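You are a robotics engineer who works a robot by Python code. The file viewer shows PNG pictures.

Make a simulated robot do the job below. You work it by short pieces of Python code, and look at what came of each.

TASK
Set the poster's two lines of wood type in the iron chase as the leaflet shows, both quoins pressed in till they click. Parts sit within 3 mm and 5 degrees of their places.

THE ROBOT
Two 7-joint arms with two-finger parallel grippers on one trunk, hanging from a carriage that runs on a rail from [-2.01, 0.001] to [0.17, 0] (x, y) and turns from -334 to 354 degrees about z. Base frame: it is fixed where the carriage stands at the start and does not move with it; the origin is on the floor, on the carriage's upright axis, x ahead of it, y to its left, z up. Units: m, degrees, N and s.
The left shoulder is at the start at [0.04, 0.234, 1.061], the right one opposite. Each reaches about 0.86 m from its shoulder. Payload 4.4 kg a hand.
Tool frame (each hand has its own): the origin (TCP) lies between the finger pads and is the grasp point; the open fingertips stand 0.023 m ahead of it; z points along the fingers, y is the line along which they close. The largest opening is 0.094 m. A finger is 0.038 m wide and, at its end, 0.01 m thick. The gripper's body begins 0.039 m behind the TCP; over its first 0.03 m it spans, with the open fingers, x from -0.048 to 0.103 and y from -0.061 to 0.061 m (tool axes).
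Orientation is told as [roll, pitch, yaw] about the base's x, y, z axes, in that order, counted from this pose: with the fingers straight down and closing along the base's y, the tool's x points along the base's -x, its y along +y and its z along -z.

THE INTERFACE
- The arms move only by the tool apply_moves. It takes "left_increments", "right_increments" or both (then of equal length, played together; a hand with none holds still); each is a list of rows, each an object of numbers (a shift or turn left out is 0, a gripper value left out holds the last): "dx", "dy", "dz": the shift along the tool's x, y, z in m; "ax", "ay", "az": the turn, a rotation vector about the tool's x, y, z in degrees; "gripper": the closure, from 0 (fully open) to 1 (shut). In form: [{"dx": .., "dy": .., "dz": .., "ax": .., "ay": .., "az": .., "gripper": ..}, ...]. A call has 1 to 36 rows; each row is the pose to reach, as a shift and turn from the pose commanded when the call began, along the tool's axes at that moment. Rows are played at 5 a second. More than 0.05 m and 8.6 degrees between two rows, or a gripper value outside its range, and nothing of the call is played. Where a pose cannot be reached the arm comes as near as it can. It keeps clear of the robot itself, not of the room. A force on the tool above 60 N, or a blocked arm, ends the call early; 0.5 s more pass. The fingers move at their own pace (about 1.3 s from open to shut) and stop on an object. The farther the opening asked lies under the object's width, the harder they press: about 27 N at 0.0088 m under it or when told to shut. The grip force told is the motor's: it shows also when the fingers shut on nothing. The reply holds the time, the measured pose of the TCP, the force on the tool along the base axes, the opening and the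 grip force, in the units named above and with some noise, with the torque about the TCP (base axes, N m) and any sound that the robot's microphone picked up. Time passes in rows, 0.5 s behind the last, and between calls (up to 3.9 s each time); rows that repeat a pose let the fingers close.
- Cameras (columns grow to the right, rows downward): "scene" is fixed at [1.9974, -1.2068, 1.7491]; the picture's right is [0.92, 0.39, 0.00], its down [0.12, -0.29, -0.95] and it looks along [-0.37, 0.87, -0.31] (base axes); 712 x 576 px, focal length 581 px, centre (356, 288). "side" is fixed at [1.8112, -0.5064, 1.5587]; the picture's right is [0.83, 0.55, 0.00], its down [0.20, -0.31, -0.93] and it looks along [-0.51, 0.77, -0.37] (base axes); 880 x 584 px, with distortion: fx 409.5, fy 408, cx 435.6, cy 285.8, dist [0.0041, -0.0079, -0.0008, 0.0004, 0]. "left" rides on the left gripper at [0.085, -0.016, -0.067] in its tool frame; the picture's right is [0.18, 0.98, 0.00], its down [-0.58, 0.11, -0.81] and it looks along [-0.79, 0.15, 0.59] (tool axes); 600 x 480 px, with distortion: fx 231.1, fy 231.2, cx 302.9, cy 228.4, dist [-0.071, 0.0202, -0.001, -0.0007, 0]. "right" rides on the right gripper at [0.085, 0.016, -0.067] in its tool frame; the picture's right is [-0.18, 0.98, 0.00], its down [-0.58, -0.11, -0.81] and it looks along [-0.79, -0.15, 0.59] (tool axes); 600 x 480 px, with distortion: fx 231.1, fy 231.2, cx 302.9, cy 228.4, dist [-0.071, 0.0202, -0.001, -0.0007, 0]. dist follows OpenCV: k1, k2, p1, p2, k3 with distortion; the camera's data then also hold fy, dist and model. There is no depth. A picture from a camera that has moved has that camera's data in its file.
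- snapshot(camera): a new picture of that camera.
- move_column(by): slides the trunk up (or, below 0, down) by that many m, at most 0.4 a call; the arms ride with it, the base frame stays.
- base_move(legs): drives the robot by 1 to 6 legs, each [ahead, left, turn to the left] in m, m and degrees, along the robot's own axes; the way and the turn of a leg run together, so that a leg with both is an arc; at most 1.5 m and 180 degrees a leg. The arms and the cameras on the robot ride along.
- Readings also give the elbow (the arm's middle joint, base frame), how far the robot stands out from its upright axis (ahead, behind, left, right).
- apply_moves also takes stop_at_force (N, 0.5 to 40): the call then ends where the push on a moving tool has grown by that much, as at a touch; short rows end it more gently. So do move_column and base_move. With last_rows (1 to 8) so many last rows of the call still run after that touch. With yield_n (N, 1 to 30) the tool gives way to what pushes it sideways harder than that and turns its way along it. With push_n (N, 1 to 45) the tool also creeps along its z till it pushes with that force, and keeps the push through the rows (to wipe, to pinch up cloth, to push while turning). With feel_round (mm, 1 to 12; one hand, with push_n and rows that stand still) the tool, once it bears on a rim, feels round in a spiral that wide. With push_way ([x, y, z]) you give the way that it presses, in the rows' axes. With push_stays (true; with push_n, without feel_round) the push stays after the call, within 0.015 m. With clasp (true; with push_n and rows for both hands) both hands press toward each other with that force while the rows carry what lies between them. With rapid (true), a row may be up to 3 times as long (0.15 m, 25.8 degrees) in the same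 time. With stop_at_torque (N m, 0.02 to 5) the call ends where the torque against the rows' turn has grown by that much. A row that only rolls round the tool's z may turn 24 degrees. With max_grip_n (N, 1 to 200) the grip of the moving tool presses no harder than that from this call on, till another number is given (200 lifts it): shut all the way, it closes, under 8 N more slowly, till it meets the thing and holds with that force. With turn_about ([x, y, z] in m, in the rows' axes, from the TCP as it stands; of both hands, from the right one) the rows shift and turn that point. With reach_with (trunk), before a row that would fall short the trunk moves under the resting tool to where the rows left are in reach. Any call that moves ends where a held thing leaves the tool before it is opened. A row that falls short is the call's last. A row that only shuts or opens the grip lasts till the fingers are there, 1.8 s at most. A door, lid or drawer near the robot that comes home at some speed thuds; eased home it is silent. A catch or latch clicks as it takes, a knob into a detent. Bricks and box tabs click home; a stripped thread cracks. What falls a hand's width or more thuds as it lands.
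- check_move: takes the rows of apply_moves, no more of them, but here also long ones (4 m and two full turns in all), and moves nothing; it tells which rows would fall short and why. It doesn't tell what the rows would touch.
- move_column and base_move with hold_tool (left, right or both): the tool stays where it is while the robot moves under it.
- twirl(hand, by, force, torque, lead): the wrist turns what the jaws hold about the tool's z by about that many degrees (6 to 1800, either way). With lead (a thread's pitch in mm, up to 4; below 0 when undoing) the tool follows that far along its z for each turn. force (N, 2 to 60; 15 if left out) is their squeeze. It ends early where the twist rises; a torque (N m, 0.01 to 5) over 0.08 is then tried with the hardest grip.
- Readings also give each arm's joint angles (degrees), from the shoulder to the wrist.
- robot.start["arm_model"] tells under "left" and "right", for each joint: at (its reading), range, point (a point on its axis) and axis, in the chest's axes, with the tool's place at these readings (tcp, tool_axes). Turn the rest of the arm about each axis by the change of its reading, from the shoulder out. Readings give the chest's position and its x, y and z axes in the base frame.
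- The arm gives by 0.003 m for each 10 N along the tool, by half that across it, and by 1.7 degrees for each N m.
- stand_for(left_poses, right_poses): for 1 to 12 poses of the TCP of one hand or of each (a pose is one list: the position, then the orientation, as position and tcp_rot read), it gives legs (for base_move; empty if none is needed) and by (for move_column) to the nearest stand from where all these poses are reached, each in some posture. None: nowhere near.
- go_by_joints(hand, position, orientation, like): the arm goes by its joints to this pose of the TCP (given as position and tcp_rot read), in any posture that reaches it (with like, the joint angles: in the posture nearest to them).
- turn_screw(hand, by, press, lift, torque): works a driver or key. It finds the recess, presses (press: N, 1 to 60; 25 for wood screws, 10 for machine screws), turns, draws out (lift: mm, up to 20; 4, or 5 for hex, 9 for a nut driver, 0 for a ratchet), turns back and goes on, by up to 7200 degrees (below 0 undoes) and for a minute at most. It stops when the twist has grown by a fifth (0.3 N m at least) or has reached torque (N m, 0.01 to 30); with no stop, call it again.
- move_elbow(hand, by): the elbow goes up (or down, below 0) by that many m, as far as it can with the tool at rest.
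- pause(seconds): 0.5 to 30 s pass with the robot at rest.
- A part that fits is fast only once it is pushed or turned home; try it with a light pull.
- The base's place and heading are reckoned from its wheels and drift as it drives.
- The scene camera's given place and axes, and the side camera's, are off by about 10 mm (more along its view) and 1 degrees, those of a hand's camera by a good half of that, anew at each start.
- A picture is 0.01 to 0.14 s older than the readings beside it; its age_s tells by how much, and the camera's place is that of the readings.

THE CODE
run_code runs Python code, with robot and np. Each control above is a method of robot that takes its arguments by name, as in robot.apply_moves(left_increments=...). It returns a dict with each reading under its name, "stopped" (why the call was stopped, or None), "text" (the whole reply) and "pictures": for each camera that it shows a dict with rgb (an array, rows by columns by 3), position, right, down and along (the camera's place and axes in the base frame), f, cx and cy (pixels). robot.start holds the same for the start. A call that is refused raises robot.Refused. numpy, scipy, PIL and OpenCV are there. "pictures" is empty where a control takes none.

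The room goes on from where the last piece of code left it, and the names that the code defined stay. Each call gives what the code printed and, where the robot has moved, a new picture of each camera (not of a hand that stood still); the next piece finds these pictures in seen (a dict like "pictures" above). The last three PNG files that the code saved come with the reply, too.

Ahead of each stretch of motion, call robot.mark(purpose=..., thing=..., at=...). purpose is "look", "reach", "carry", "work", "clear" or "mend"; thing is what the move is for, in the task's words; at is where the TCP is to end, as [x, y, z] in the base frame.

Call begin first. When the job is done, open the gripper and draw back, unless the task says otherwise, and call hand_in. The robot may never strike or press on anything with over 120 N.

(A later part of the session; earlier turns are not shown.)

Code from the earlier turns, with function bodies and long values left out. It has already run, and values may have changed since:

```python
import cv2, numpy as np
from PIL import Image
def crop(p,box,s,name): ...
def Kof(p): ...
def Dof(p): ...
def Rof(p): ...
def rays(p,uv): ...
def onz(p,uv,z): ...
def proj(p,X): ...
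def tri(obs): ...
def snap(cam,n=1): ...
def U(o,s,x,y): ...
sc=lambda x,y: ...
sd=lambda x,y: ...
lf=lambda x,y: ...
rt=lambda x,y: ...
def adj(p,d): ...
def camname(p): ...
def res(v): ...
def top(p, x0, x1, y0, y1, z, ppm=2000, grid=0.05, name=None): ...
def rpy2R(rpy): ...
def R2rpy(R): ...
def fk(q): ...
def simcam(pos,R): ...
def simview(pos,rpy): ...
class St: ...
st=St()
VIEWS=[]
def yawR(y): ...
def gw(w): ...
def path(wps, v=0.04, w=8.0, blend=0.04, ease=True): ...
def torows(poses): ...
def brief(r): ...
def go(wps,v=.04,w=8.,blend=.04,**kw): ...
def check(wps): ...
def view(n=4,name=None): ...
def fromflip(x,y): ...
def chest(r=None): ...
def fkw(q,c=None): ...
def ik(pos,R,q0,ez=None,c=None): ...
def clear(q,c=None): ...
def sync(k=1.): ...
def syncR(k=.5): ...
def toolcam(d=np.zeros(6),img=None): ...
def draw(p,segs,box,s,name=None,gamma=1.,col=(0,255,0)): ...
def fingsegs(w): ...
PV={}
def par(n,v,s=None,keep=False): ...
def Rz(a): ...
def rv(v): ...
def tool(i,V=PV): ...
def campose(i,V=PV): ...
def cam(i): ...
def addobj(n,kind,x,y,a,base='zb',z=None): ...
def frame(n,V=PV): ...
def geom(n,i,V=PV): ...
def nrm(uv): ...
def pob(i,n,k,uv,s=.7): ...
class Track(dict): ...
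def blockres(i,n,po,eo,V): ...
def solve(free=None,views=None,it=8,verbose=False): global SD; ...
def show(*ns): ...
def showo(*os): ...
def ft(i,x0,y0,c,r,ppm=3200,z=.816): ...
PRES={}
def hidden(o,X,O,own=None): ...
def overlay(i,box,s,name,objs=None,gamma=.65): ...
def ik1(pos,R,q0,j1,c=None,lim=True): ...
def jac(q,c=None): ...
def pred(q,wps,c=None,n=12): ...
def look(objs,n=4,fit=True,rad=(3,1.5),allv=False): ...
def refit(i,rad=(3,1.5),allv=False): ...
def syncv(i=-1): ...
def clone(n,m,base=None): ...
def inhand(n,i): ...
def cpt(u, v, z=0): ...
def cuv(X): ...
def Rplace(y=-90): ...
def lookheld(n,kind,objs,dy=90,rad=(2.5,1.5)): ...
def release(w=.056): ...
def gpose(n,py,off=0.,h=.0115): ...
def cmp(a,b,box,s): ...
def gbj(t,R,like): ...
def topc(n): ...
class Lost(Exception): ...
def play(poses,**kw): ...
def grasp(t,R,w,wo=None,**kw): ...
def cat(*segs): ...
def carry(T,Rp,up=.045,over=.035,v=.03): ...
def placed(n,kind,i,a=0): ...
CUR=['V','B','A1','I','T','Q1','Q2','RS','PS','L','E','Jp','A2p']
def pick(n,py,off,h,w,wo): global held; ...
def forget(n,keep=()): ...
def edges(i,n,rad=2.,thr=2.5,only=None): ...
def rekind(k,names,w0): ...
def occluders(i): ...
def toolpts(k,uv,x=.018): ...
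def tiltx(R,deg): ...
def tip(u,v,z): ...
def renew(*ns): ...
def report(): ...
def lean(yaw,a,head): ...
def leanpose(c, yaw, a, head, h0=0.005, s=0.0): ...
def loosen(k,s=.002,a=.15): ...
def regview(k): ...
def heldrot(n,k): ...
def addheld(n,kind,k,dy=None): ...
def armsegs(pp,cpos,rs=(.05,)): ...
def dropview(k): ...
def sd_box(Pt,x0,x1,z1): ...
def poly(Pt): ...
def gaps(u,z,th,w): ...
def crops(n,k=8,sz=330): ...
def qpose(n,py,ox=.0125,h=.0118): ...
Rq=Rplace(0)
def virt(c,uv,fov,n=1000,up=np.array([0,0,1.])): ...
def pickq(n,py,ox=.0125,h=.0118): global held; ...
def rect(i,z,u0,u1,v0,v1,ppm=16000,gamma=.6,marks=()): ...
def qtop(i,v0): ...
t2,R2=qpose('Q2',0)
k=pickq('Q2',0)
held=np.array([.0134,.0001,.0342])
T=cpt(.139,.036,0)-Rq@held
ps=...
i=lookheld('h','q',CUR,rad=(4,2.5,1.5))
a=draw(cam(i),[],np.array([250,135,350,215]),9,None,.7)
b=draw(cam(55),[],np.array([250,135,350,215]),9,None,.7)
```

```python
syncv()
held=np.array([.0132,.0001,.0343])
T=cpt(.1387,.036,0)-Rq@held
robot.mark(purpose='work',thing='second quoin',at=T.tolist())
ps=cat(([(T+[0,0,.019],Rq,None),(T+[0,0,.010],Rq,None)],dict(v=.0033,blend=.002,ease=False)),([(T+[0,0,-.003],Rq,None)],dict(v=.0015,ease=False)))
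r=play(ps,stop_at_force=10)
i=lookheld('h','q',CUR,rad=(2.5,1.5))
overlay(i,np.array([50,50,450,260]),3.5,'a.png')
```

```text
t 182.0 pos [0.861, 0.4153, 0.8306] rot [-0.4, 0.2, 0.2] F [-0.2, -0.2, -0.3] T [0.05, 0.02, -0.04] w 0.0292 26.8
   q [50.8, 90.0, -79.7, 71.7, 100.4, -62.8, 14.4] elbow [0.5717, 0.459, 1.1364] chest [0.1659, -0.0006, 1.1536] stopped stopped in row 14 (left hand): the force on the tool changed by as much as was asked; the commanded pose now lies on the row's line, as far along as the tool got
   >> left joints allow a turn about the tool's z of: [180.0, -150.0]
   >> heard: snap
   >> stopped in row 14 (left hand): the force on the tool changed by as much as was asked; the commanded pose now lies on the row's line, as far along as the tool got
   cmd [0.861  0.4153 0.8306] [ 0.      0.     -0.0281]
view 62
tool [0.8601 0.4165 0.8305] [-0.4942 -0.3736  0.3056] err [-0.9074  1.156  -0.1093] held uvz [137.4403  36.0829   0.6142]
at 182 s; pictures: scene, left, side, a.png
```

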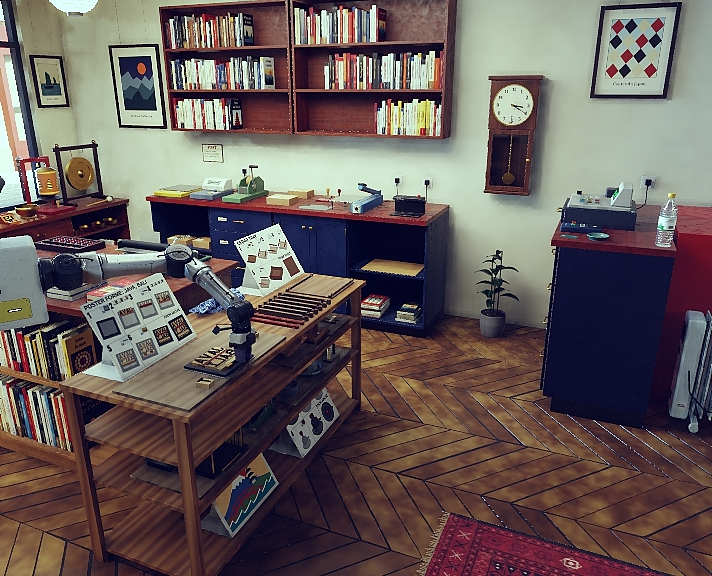

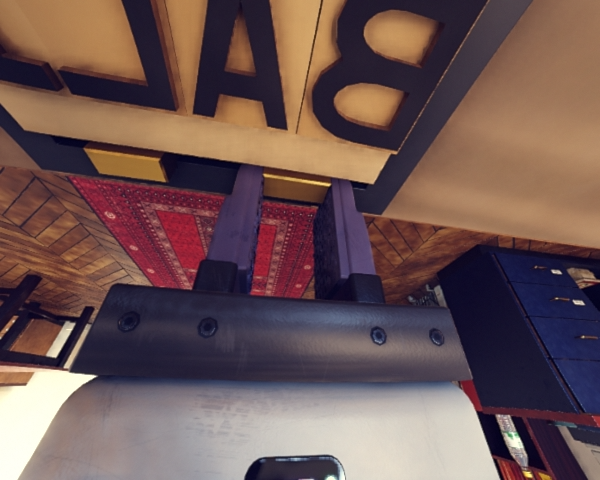

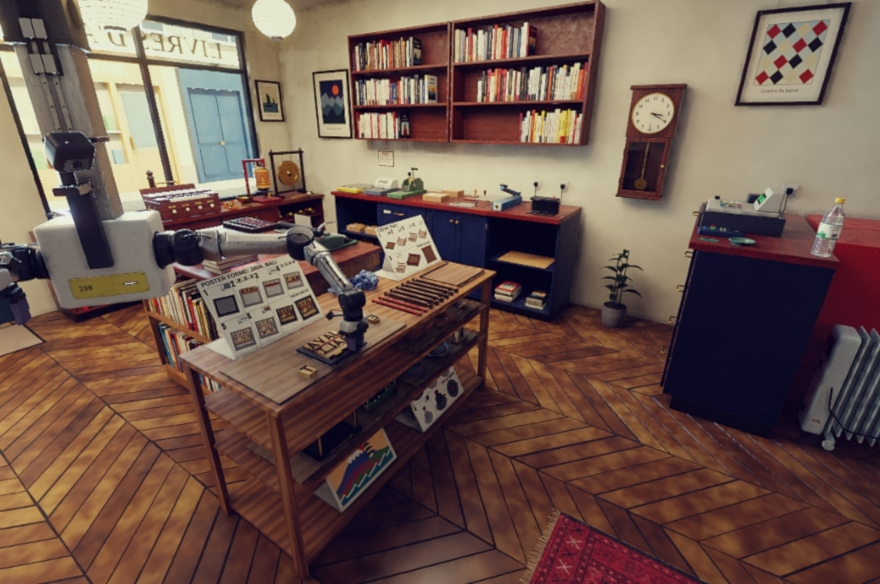

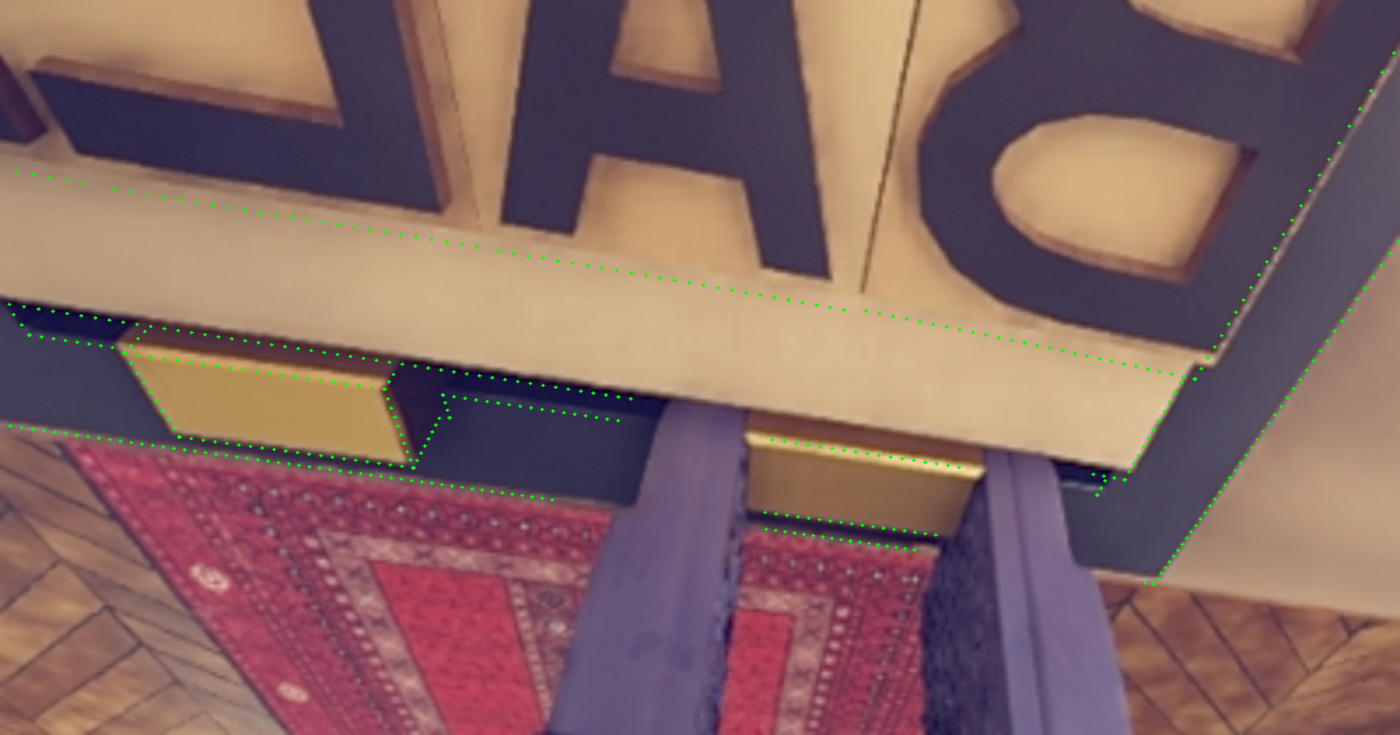

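```python
loosen(62,.003,.5);PRES[62]=list(CUR)
for j in range(3): PV['v62t%d'%j]=0;PV['v62r%d'%j]=0
refit(62,(6,6,4,2.5,1.5));t,R=tool(62);print(cuv(t+R@held)*1000)
r=play([(st.p+[0,0,d],st.R,st.g) for d in (.0009,.0018,.0018,.0018)])
i=look(CUR,fit=False);loosen(i,.003,.5);refit(i,(6,6,4,2.5,1.5));t,R=tool(i);print(cuv(t+R@held)*1000)
overlay(i,np.array([50,50,450,260]),3.5,'a.png')
```

```text
tool [0.8628 0.4151 0.8305] [ 0.5882 -0.2297  0.0477] camderived [0.8603 0.4161 0.8303] read [0.861  0.4153 0.8306] cmd [0.861  0.4153 0.8306]
[140.0705  35.406    0.7132]
t 182.9 pos [0.8609, 0.4153, 0.8306] rot [-0.3, 0.2, 0.2] F [1.9, 1.1, -6.1] T [0.07, -0.03, -0.02] w 0.0292 26.5
   q [50.7, 90.1, -79.7, 71.7, 100.3, -62.8, 14.4] elbow [0.5697, 0.4563, 1.1385] chest [0.1658, -0.0008, 1.1536] stopped None
   >> left_mean force: [2.34, 1.1, -5.95]
   >> left joints allow a turn about the tool's z of: [180.0, -150.0]
   cmd [0.861  0.4153 0.8324] [ 0.      0.     -0.0281]
view 63
tool [0.8628 0.4152 0.8305] [ 0.5496 -0.2946  0.0199] camderived [0.8602 0.4162 0.8303] read [0.8609 0.4153 0.8306] cmd [0.861  0.4153 0.8324]
[140.0552  35.4687   0.6626]
at 183 s; pictures: scene, side, a.png
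```

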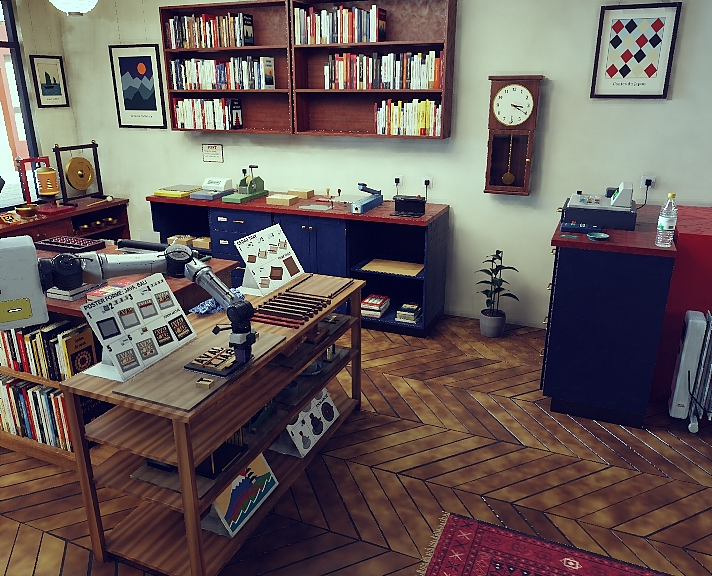

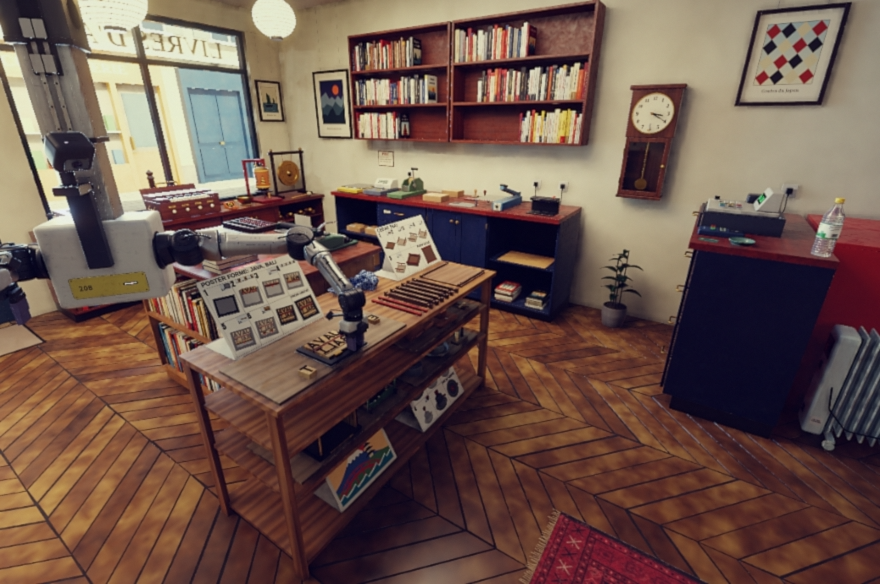

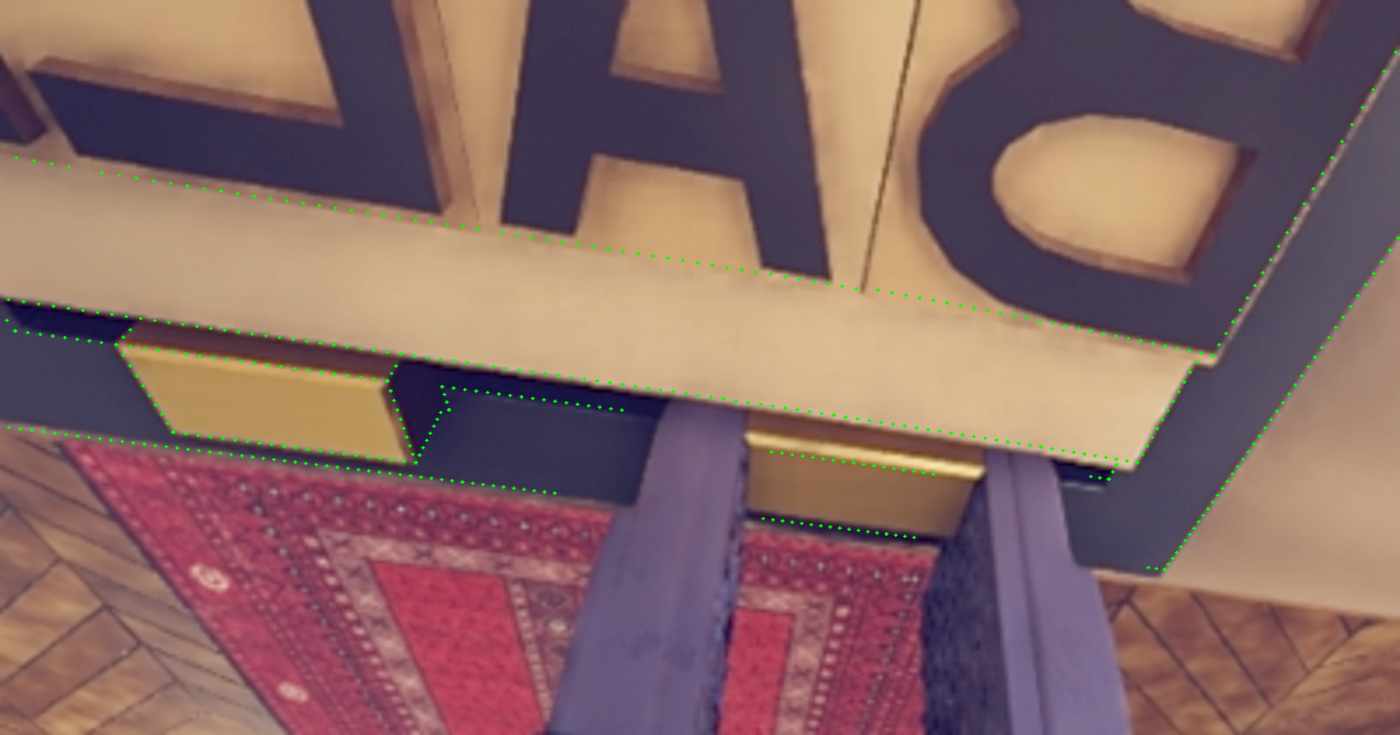

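```python
E_=np.array([.755,.395,1.0])
print(pred(st.last['left_joint angles'],[(st.p+[0,0,.05],st.R),(E_,Rq)]))
robot.mark(purpose='clear',thing='second quoin',at=E_.tolist())
r=play([(st.p+[.0004,0,-.0018],st.R,gw(.042))])
assert r['left_gripper_width']>.039
ps=cat(([(st.p+[.0015,0,.012],None,None)],dict(v=.008)),([(st.p+[.001,0,.06],None,None),(E_,Rq,0.)],dict(v=.03,blend=.03)))
r=play(ps)
addobj('Q2p','q',*cpt(.139,.036)[:2],0,'zbed');CUR.append('Q2p')
for k in (62,63):
    PRES[k]=list(CUR)
    for j in range(3): PV['v%dt%d'%(k,j)]=0;PV['v%dr%d'%(k,j)]=0
    loosen(k,.003,.2);refit(k,(4,4,2.5,1.5))
i=look(CUR,n=8,fit=False);loosen(i,.003,.3);refit(i,(4,4,2.5,1.5));report()
overlay(i,np.array([180,0,440,200]),5,'a.png')
Image.fromarray(rect(i,.020,-.025,.17,-.1,.1,ppm=5500,gamma=.7)).save('b.png')
```

```text
(array([ 57.4, 113.6, -69.8, 104.7,  99.7, -77.2,  27.4]), array([0.1068, 0.1936, 0.2923]))
t 183.8 pos [0.862, 0.4149, 0.8311] rot [-0.3, 0.3, 0.2] F [-0.2, -0.4, -0.5] T [0.02, -0.01, 0.0] w 0.0423 0.1
   q [50.8, 89.8, -79.6, 71.4, 100.3, -62.9, 14.3] elbow [0.5717, 0.4599, 1.1353] chest [0.1658, -0.0006, 1.1537] stopped None
   >> left joints allow a turn about the tool's z of: [180.0, -150.0]
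   cmd [0.8614 0.4153 0.8306] [ 0.      0.     -0.0281]
t 186.5 pos [0.7568, 0.3965, 1.0002] rot [-0.3, 0.4, 0.2] F [0.0, 0.7, -0.5] T [0.0, 0.0, 0.02] w 0.0942 0.1
   q [57.2, 113.4, -69.3, 104.0, 100.3, -77.9, 27.1] elbow [0.4614, 0.5126, 1.2263] chest [0.166, 0.0003, 1.1521] stopped None
   >> left joints allow a turn about the tool's z of: [200.0, -180.0]
   cmd [0.755 0.395 1.   ] [ 0.      0.     -0.0281]
tool [0.8618 0.4158 0.8303] [-0.2017  0.2928  0.2848] camderived [0.8603 0.4161 0.8303] read [0.861  0.4153 0.8306] cmd [0.861  0.4153 0.8306]
tool [0.8618 0.4159 0.8303] [-0.2255  0.2492  0.2291] camderived [0.8602 0.4162 0.8303] read [0.8609 0.4153 0.8306] cmd [0.861  0.4153 0.8324]
view 64
tool [0.7627 0.3976 0.9997] [-0.3457  0.3342  0.0631] camderived [0.7571 0.3973 1.0002] read [0.7568 0.3965 1.0002] cmd [0.755 0.395 1.   ]
Jp+ [24.9 57.6  0. ] -0.0
A2p+ [25.  23.4  0. ] 0.2
Vp+ [ 25.1 -14.5   0. ] 0.1
A1p+ [ 25.1 -53.1   0. ] 0.1
RSp [56.  -0.3  0. ] 0.1
Lp++ [ 87.1 -24.2   0. ] 0.1
A3p++ [87.1 12.8  0. ] -0.1
Ip++ [ 87.  -57.5   0. ] -0.1
Bp+ [87.2 51.7  0. ] -0.9
PSp+ [121.5  -0.7   0. ] -0.2
Q1p [139.1 -36.2   0. ] -0.1
Q2p [139.1  36.    0. ] 0.2
at 186 s; pictures: scene, left, side, a.png, b.png
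```

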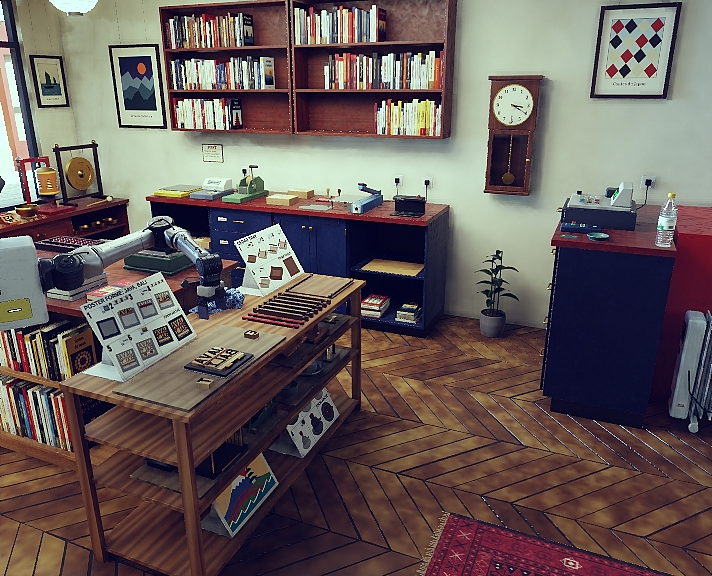

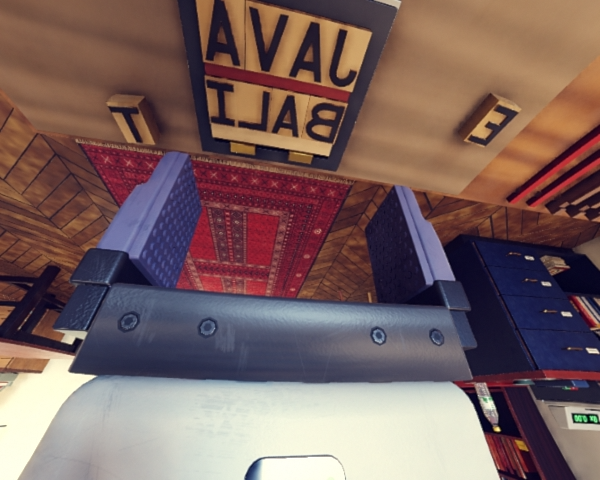

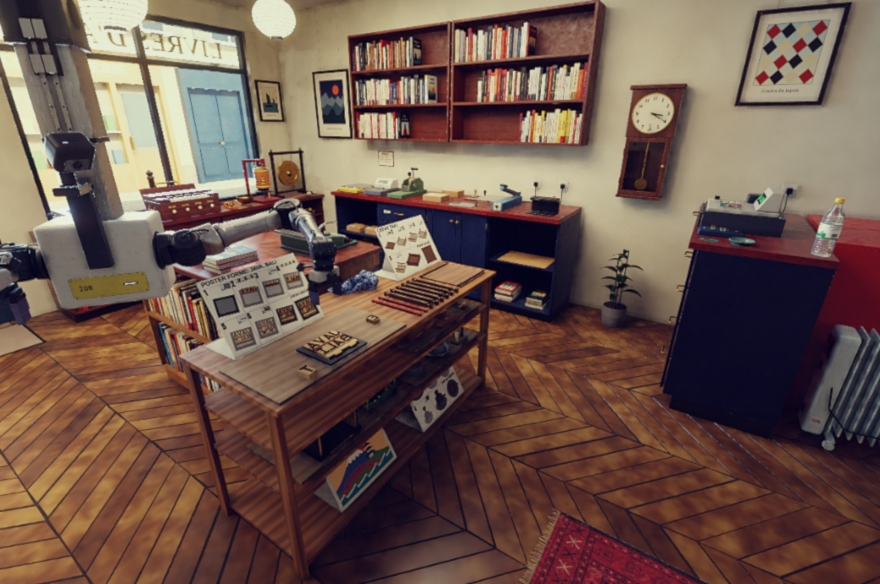

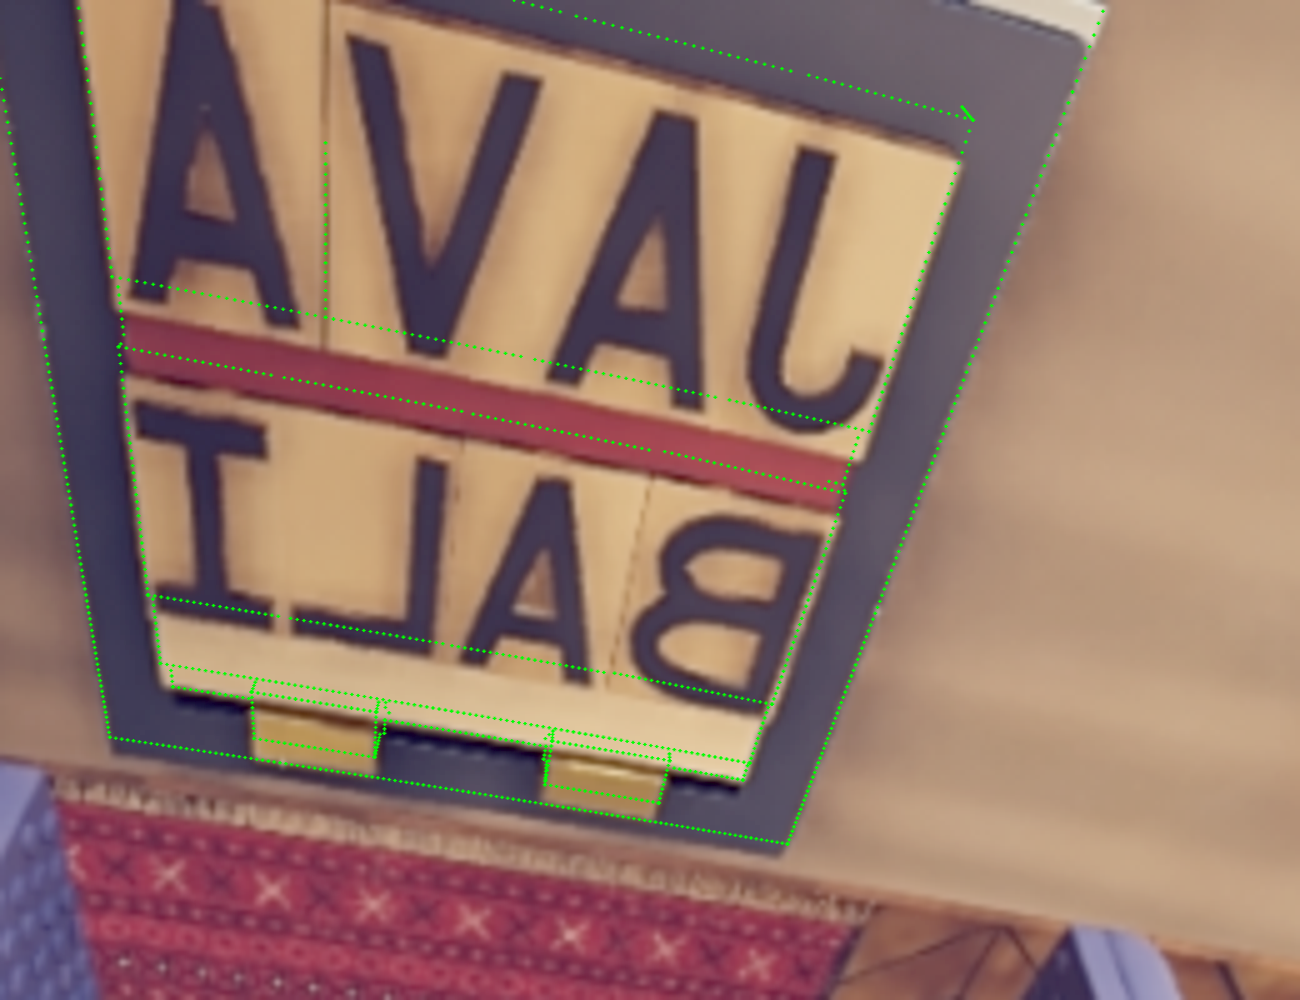

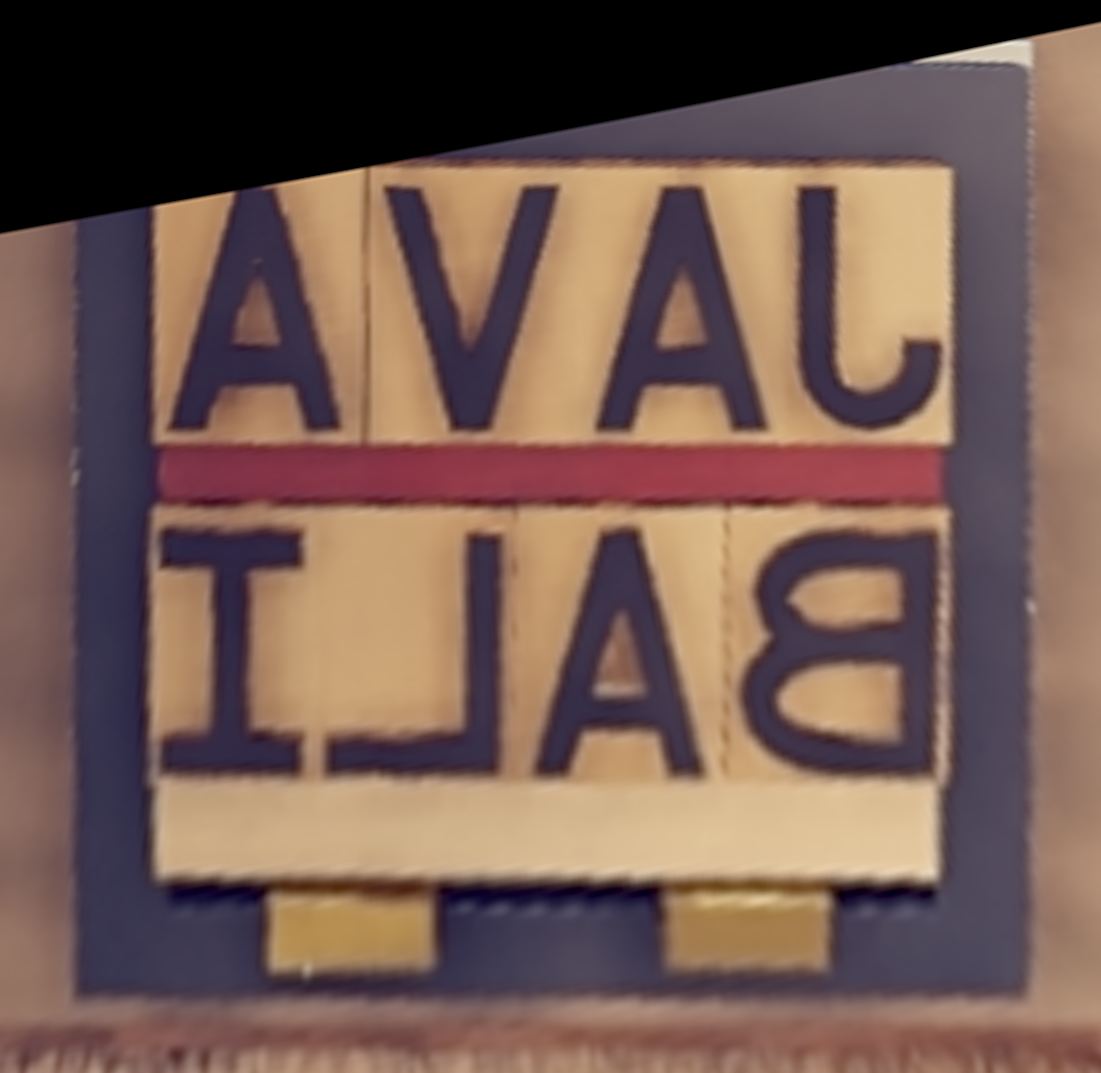

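```python
k=64
for j in range(3): PV['v%dt%d'%(k,j)]=0;PV['v%dr%d'%(k,j)]=0
d=np.array([.7572,.3974,1.0])-tool(k)[0]
for j in range(3): PV['v%dt%d'%(k,j)]=d[j]
print(tool(k)[0])
refit(k,(2.5,1.5,1.5));report()
a=overlay(k,np.array([160,0,420,200]),4,'a.png')
s0=robot.start['pictures']['scene']['rgb'];s1=snap('scene',3)['rgb']
box=(50,200,380,440)
Image.fromarray(np.hstack([np.array(Image.fromarray(s).crop(box).resize((825,600),Image.BICUBIC)) for s in (s0,s1)])).save('b.png')
Image.fromarray(VIEWS[1]['rgb']).resize((1500,1200),Image.BICUBIC).save('c.png')
```

```text
[0.7572 0.3974 1.    ]
tool [0.7587 0.3975 0.9997] [-0.3053  0.5998  0.0351] camderived [0.7571 0.3973 1.0002] read [0.7568 0.3965 1.0002] cmd [0.755 0.395 1.   ]
Jp+ [24.9 57.6  0. ] -0.0
A2p+ [25.  23.4  0. ] 0.2
Vp+ [ 25.1 -14.5   0. ] 0.1
A1p+ [ 25.1 -53.1   0. ] 0.1
RSp [56.  -0.3  0. ] 0.1
Lp++ [ 87.1 -24.2   0. ] 0.1
A3p++ [87.1 12.8  0. ] -0.1
Ip++ [ 87.  -57.5   0. ] -0.1
Bp+ [87.2 51.7  0. ] -0.9
PSp+ [121.5  -0.7   0. ] -0.2
Q1p [139.1 -36.2   0. ] -0.1
Q2p [139.1  36.    0. ] 0.2
at 186 s; pictures: a.png, b.png, c.png
```

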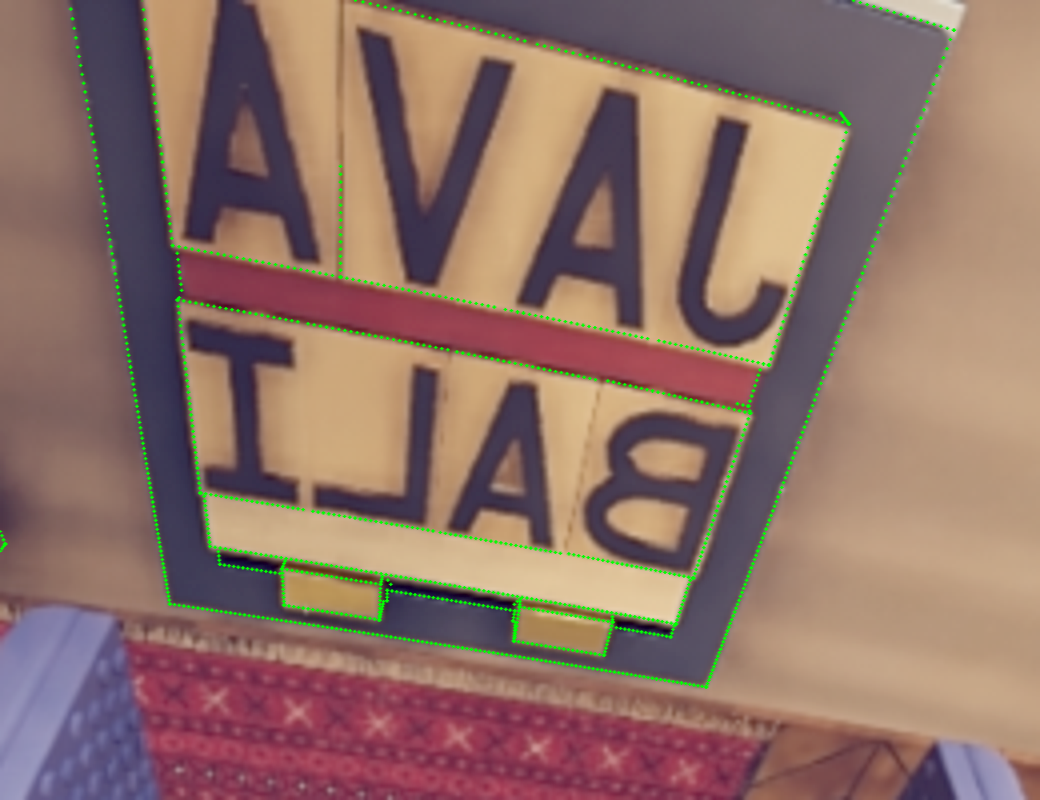

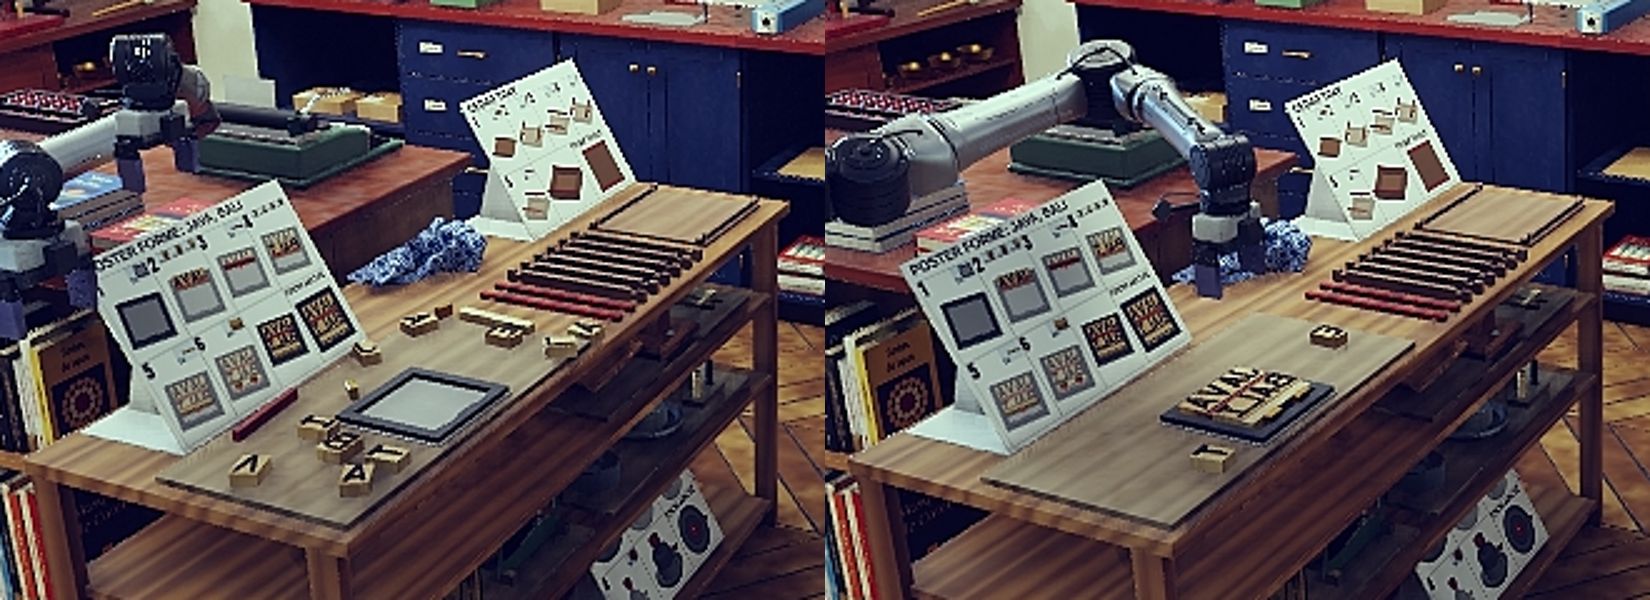

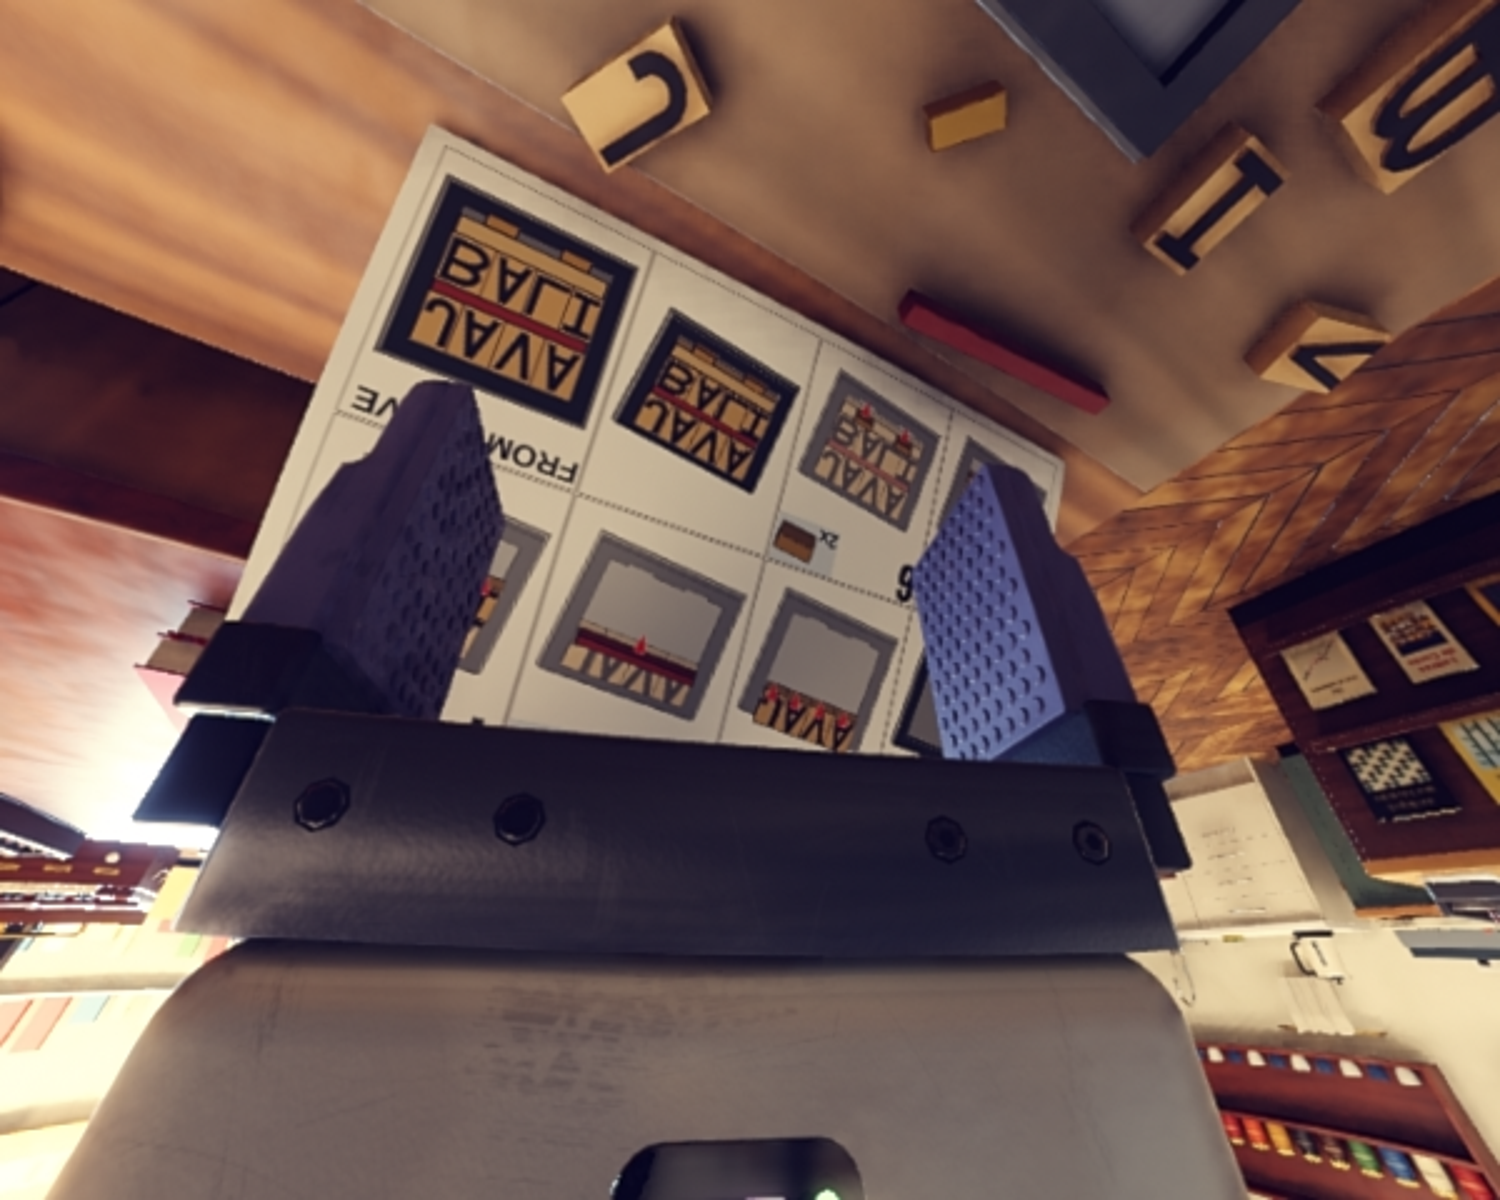

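Request:
hand_in()

```text
Handed in.
```

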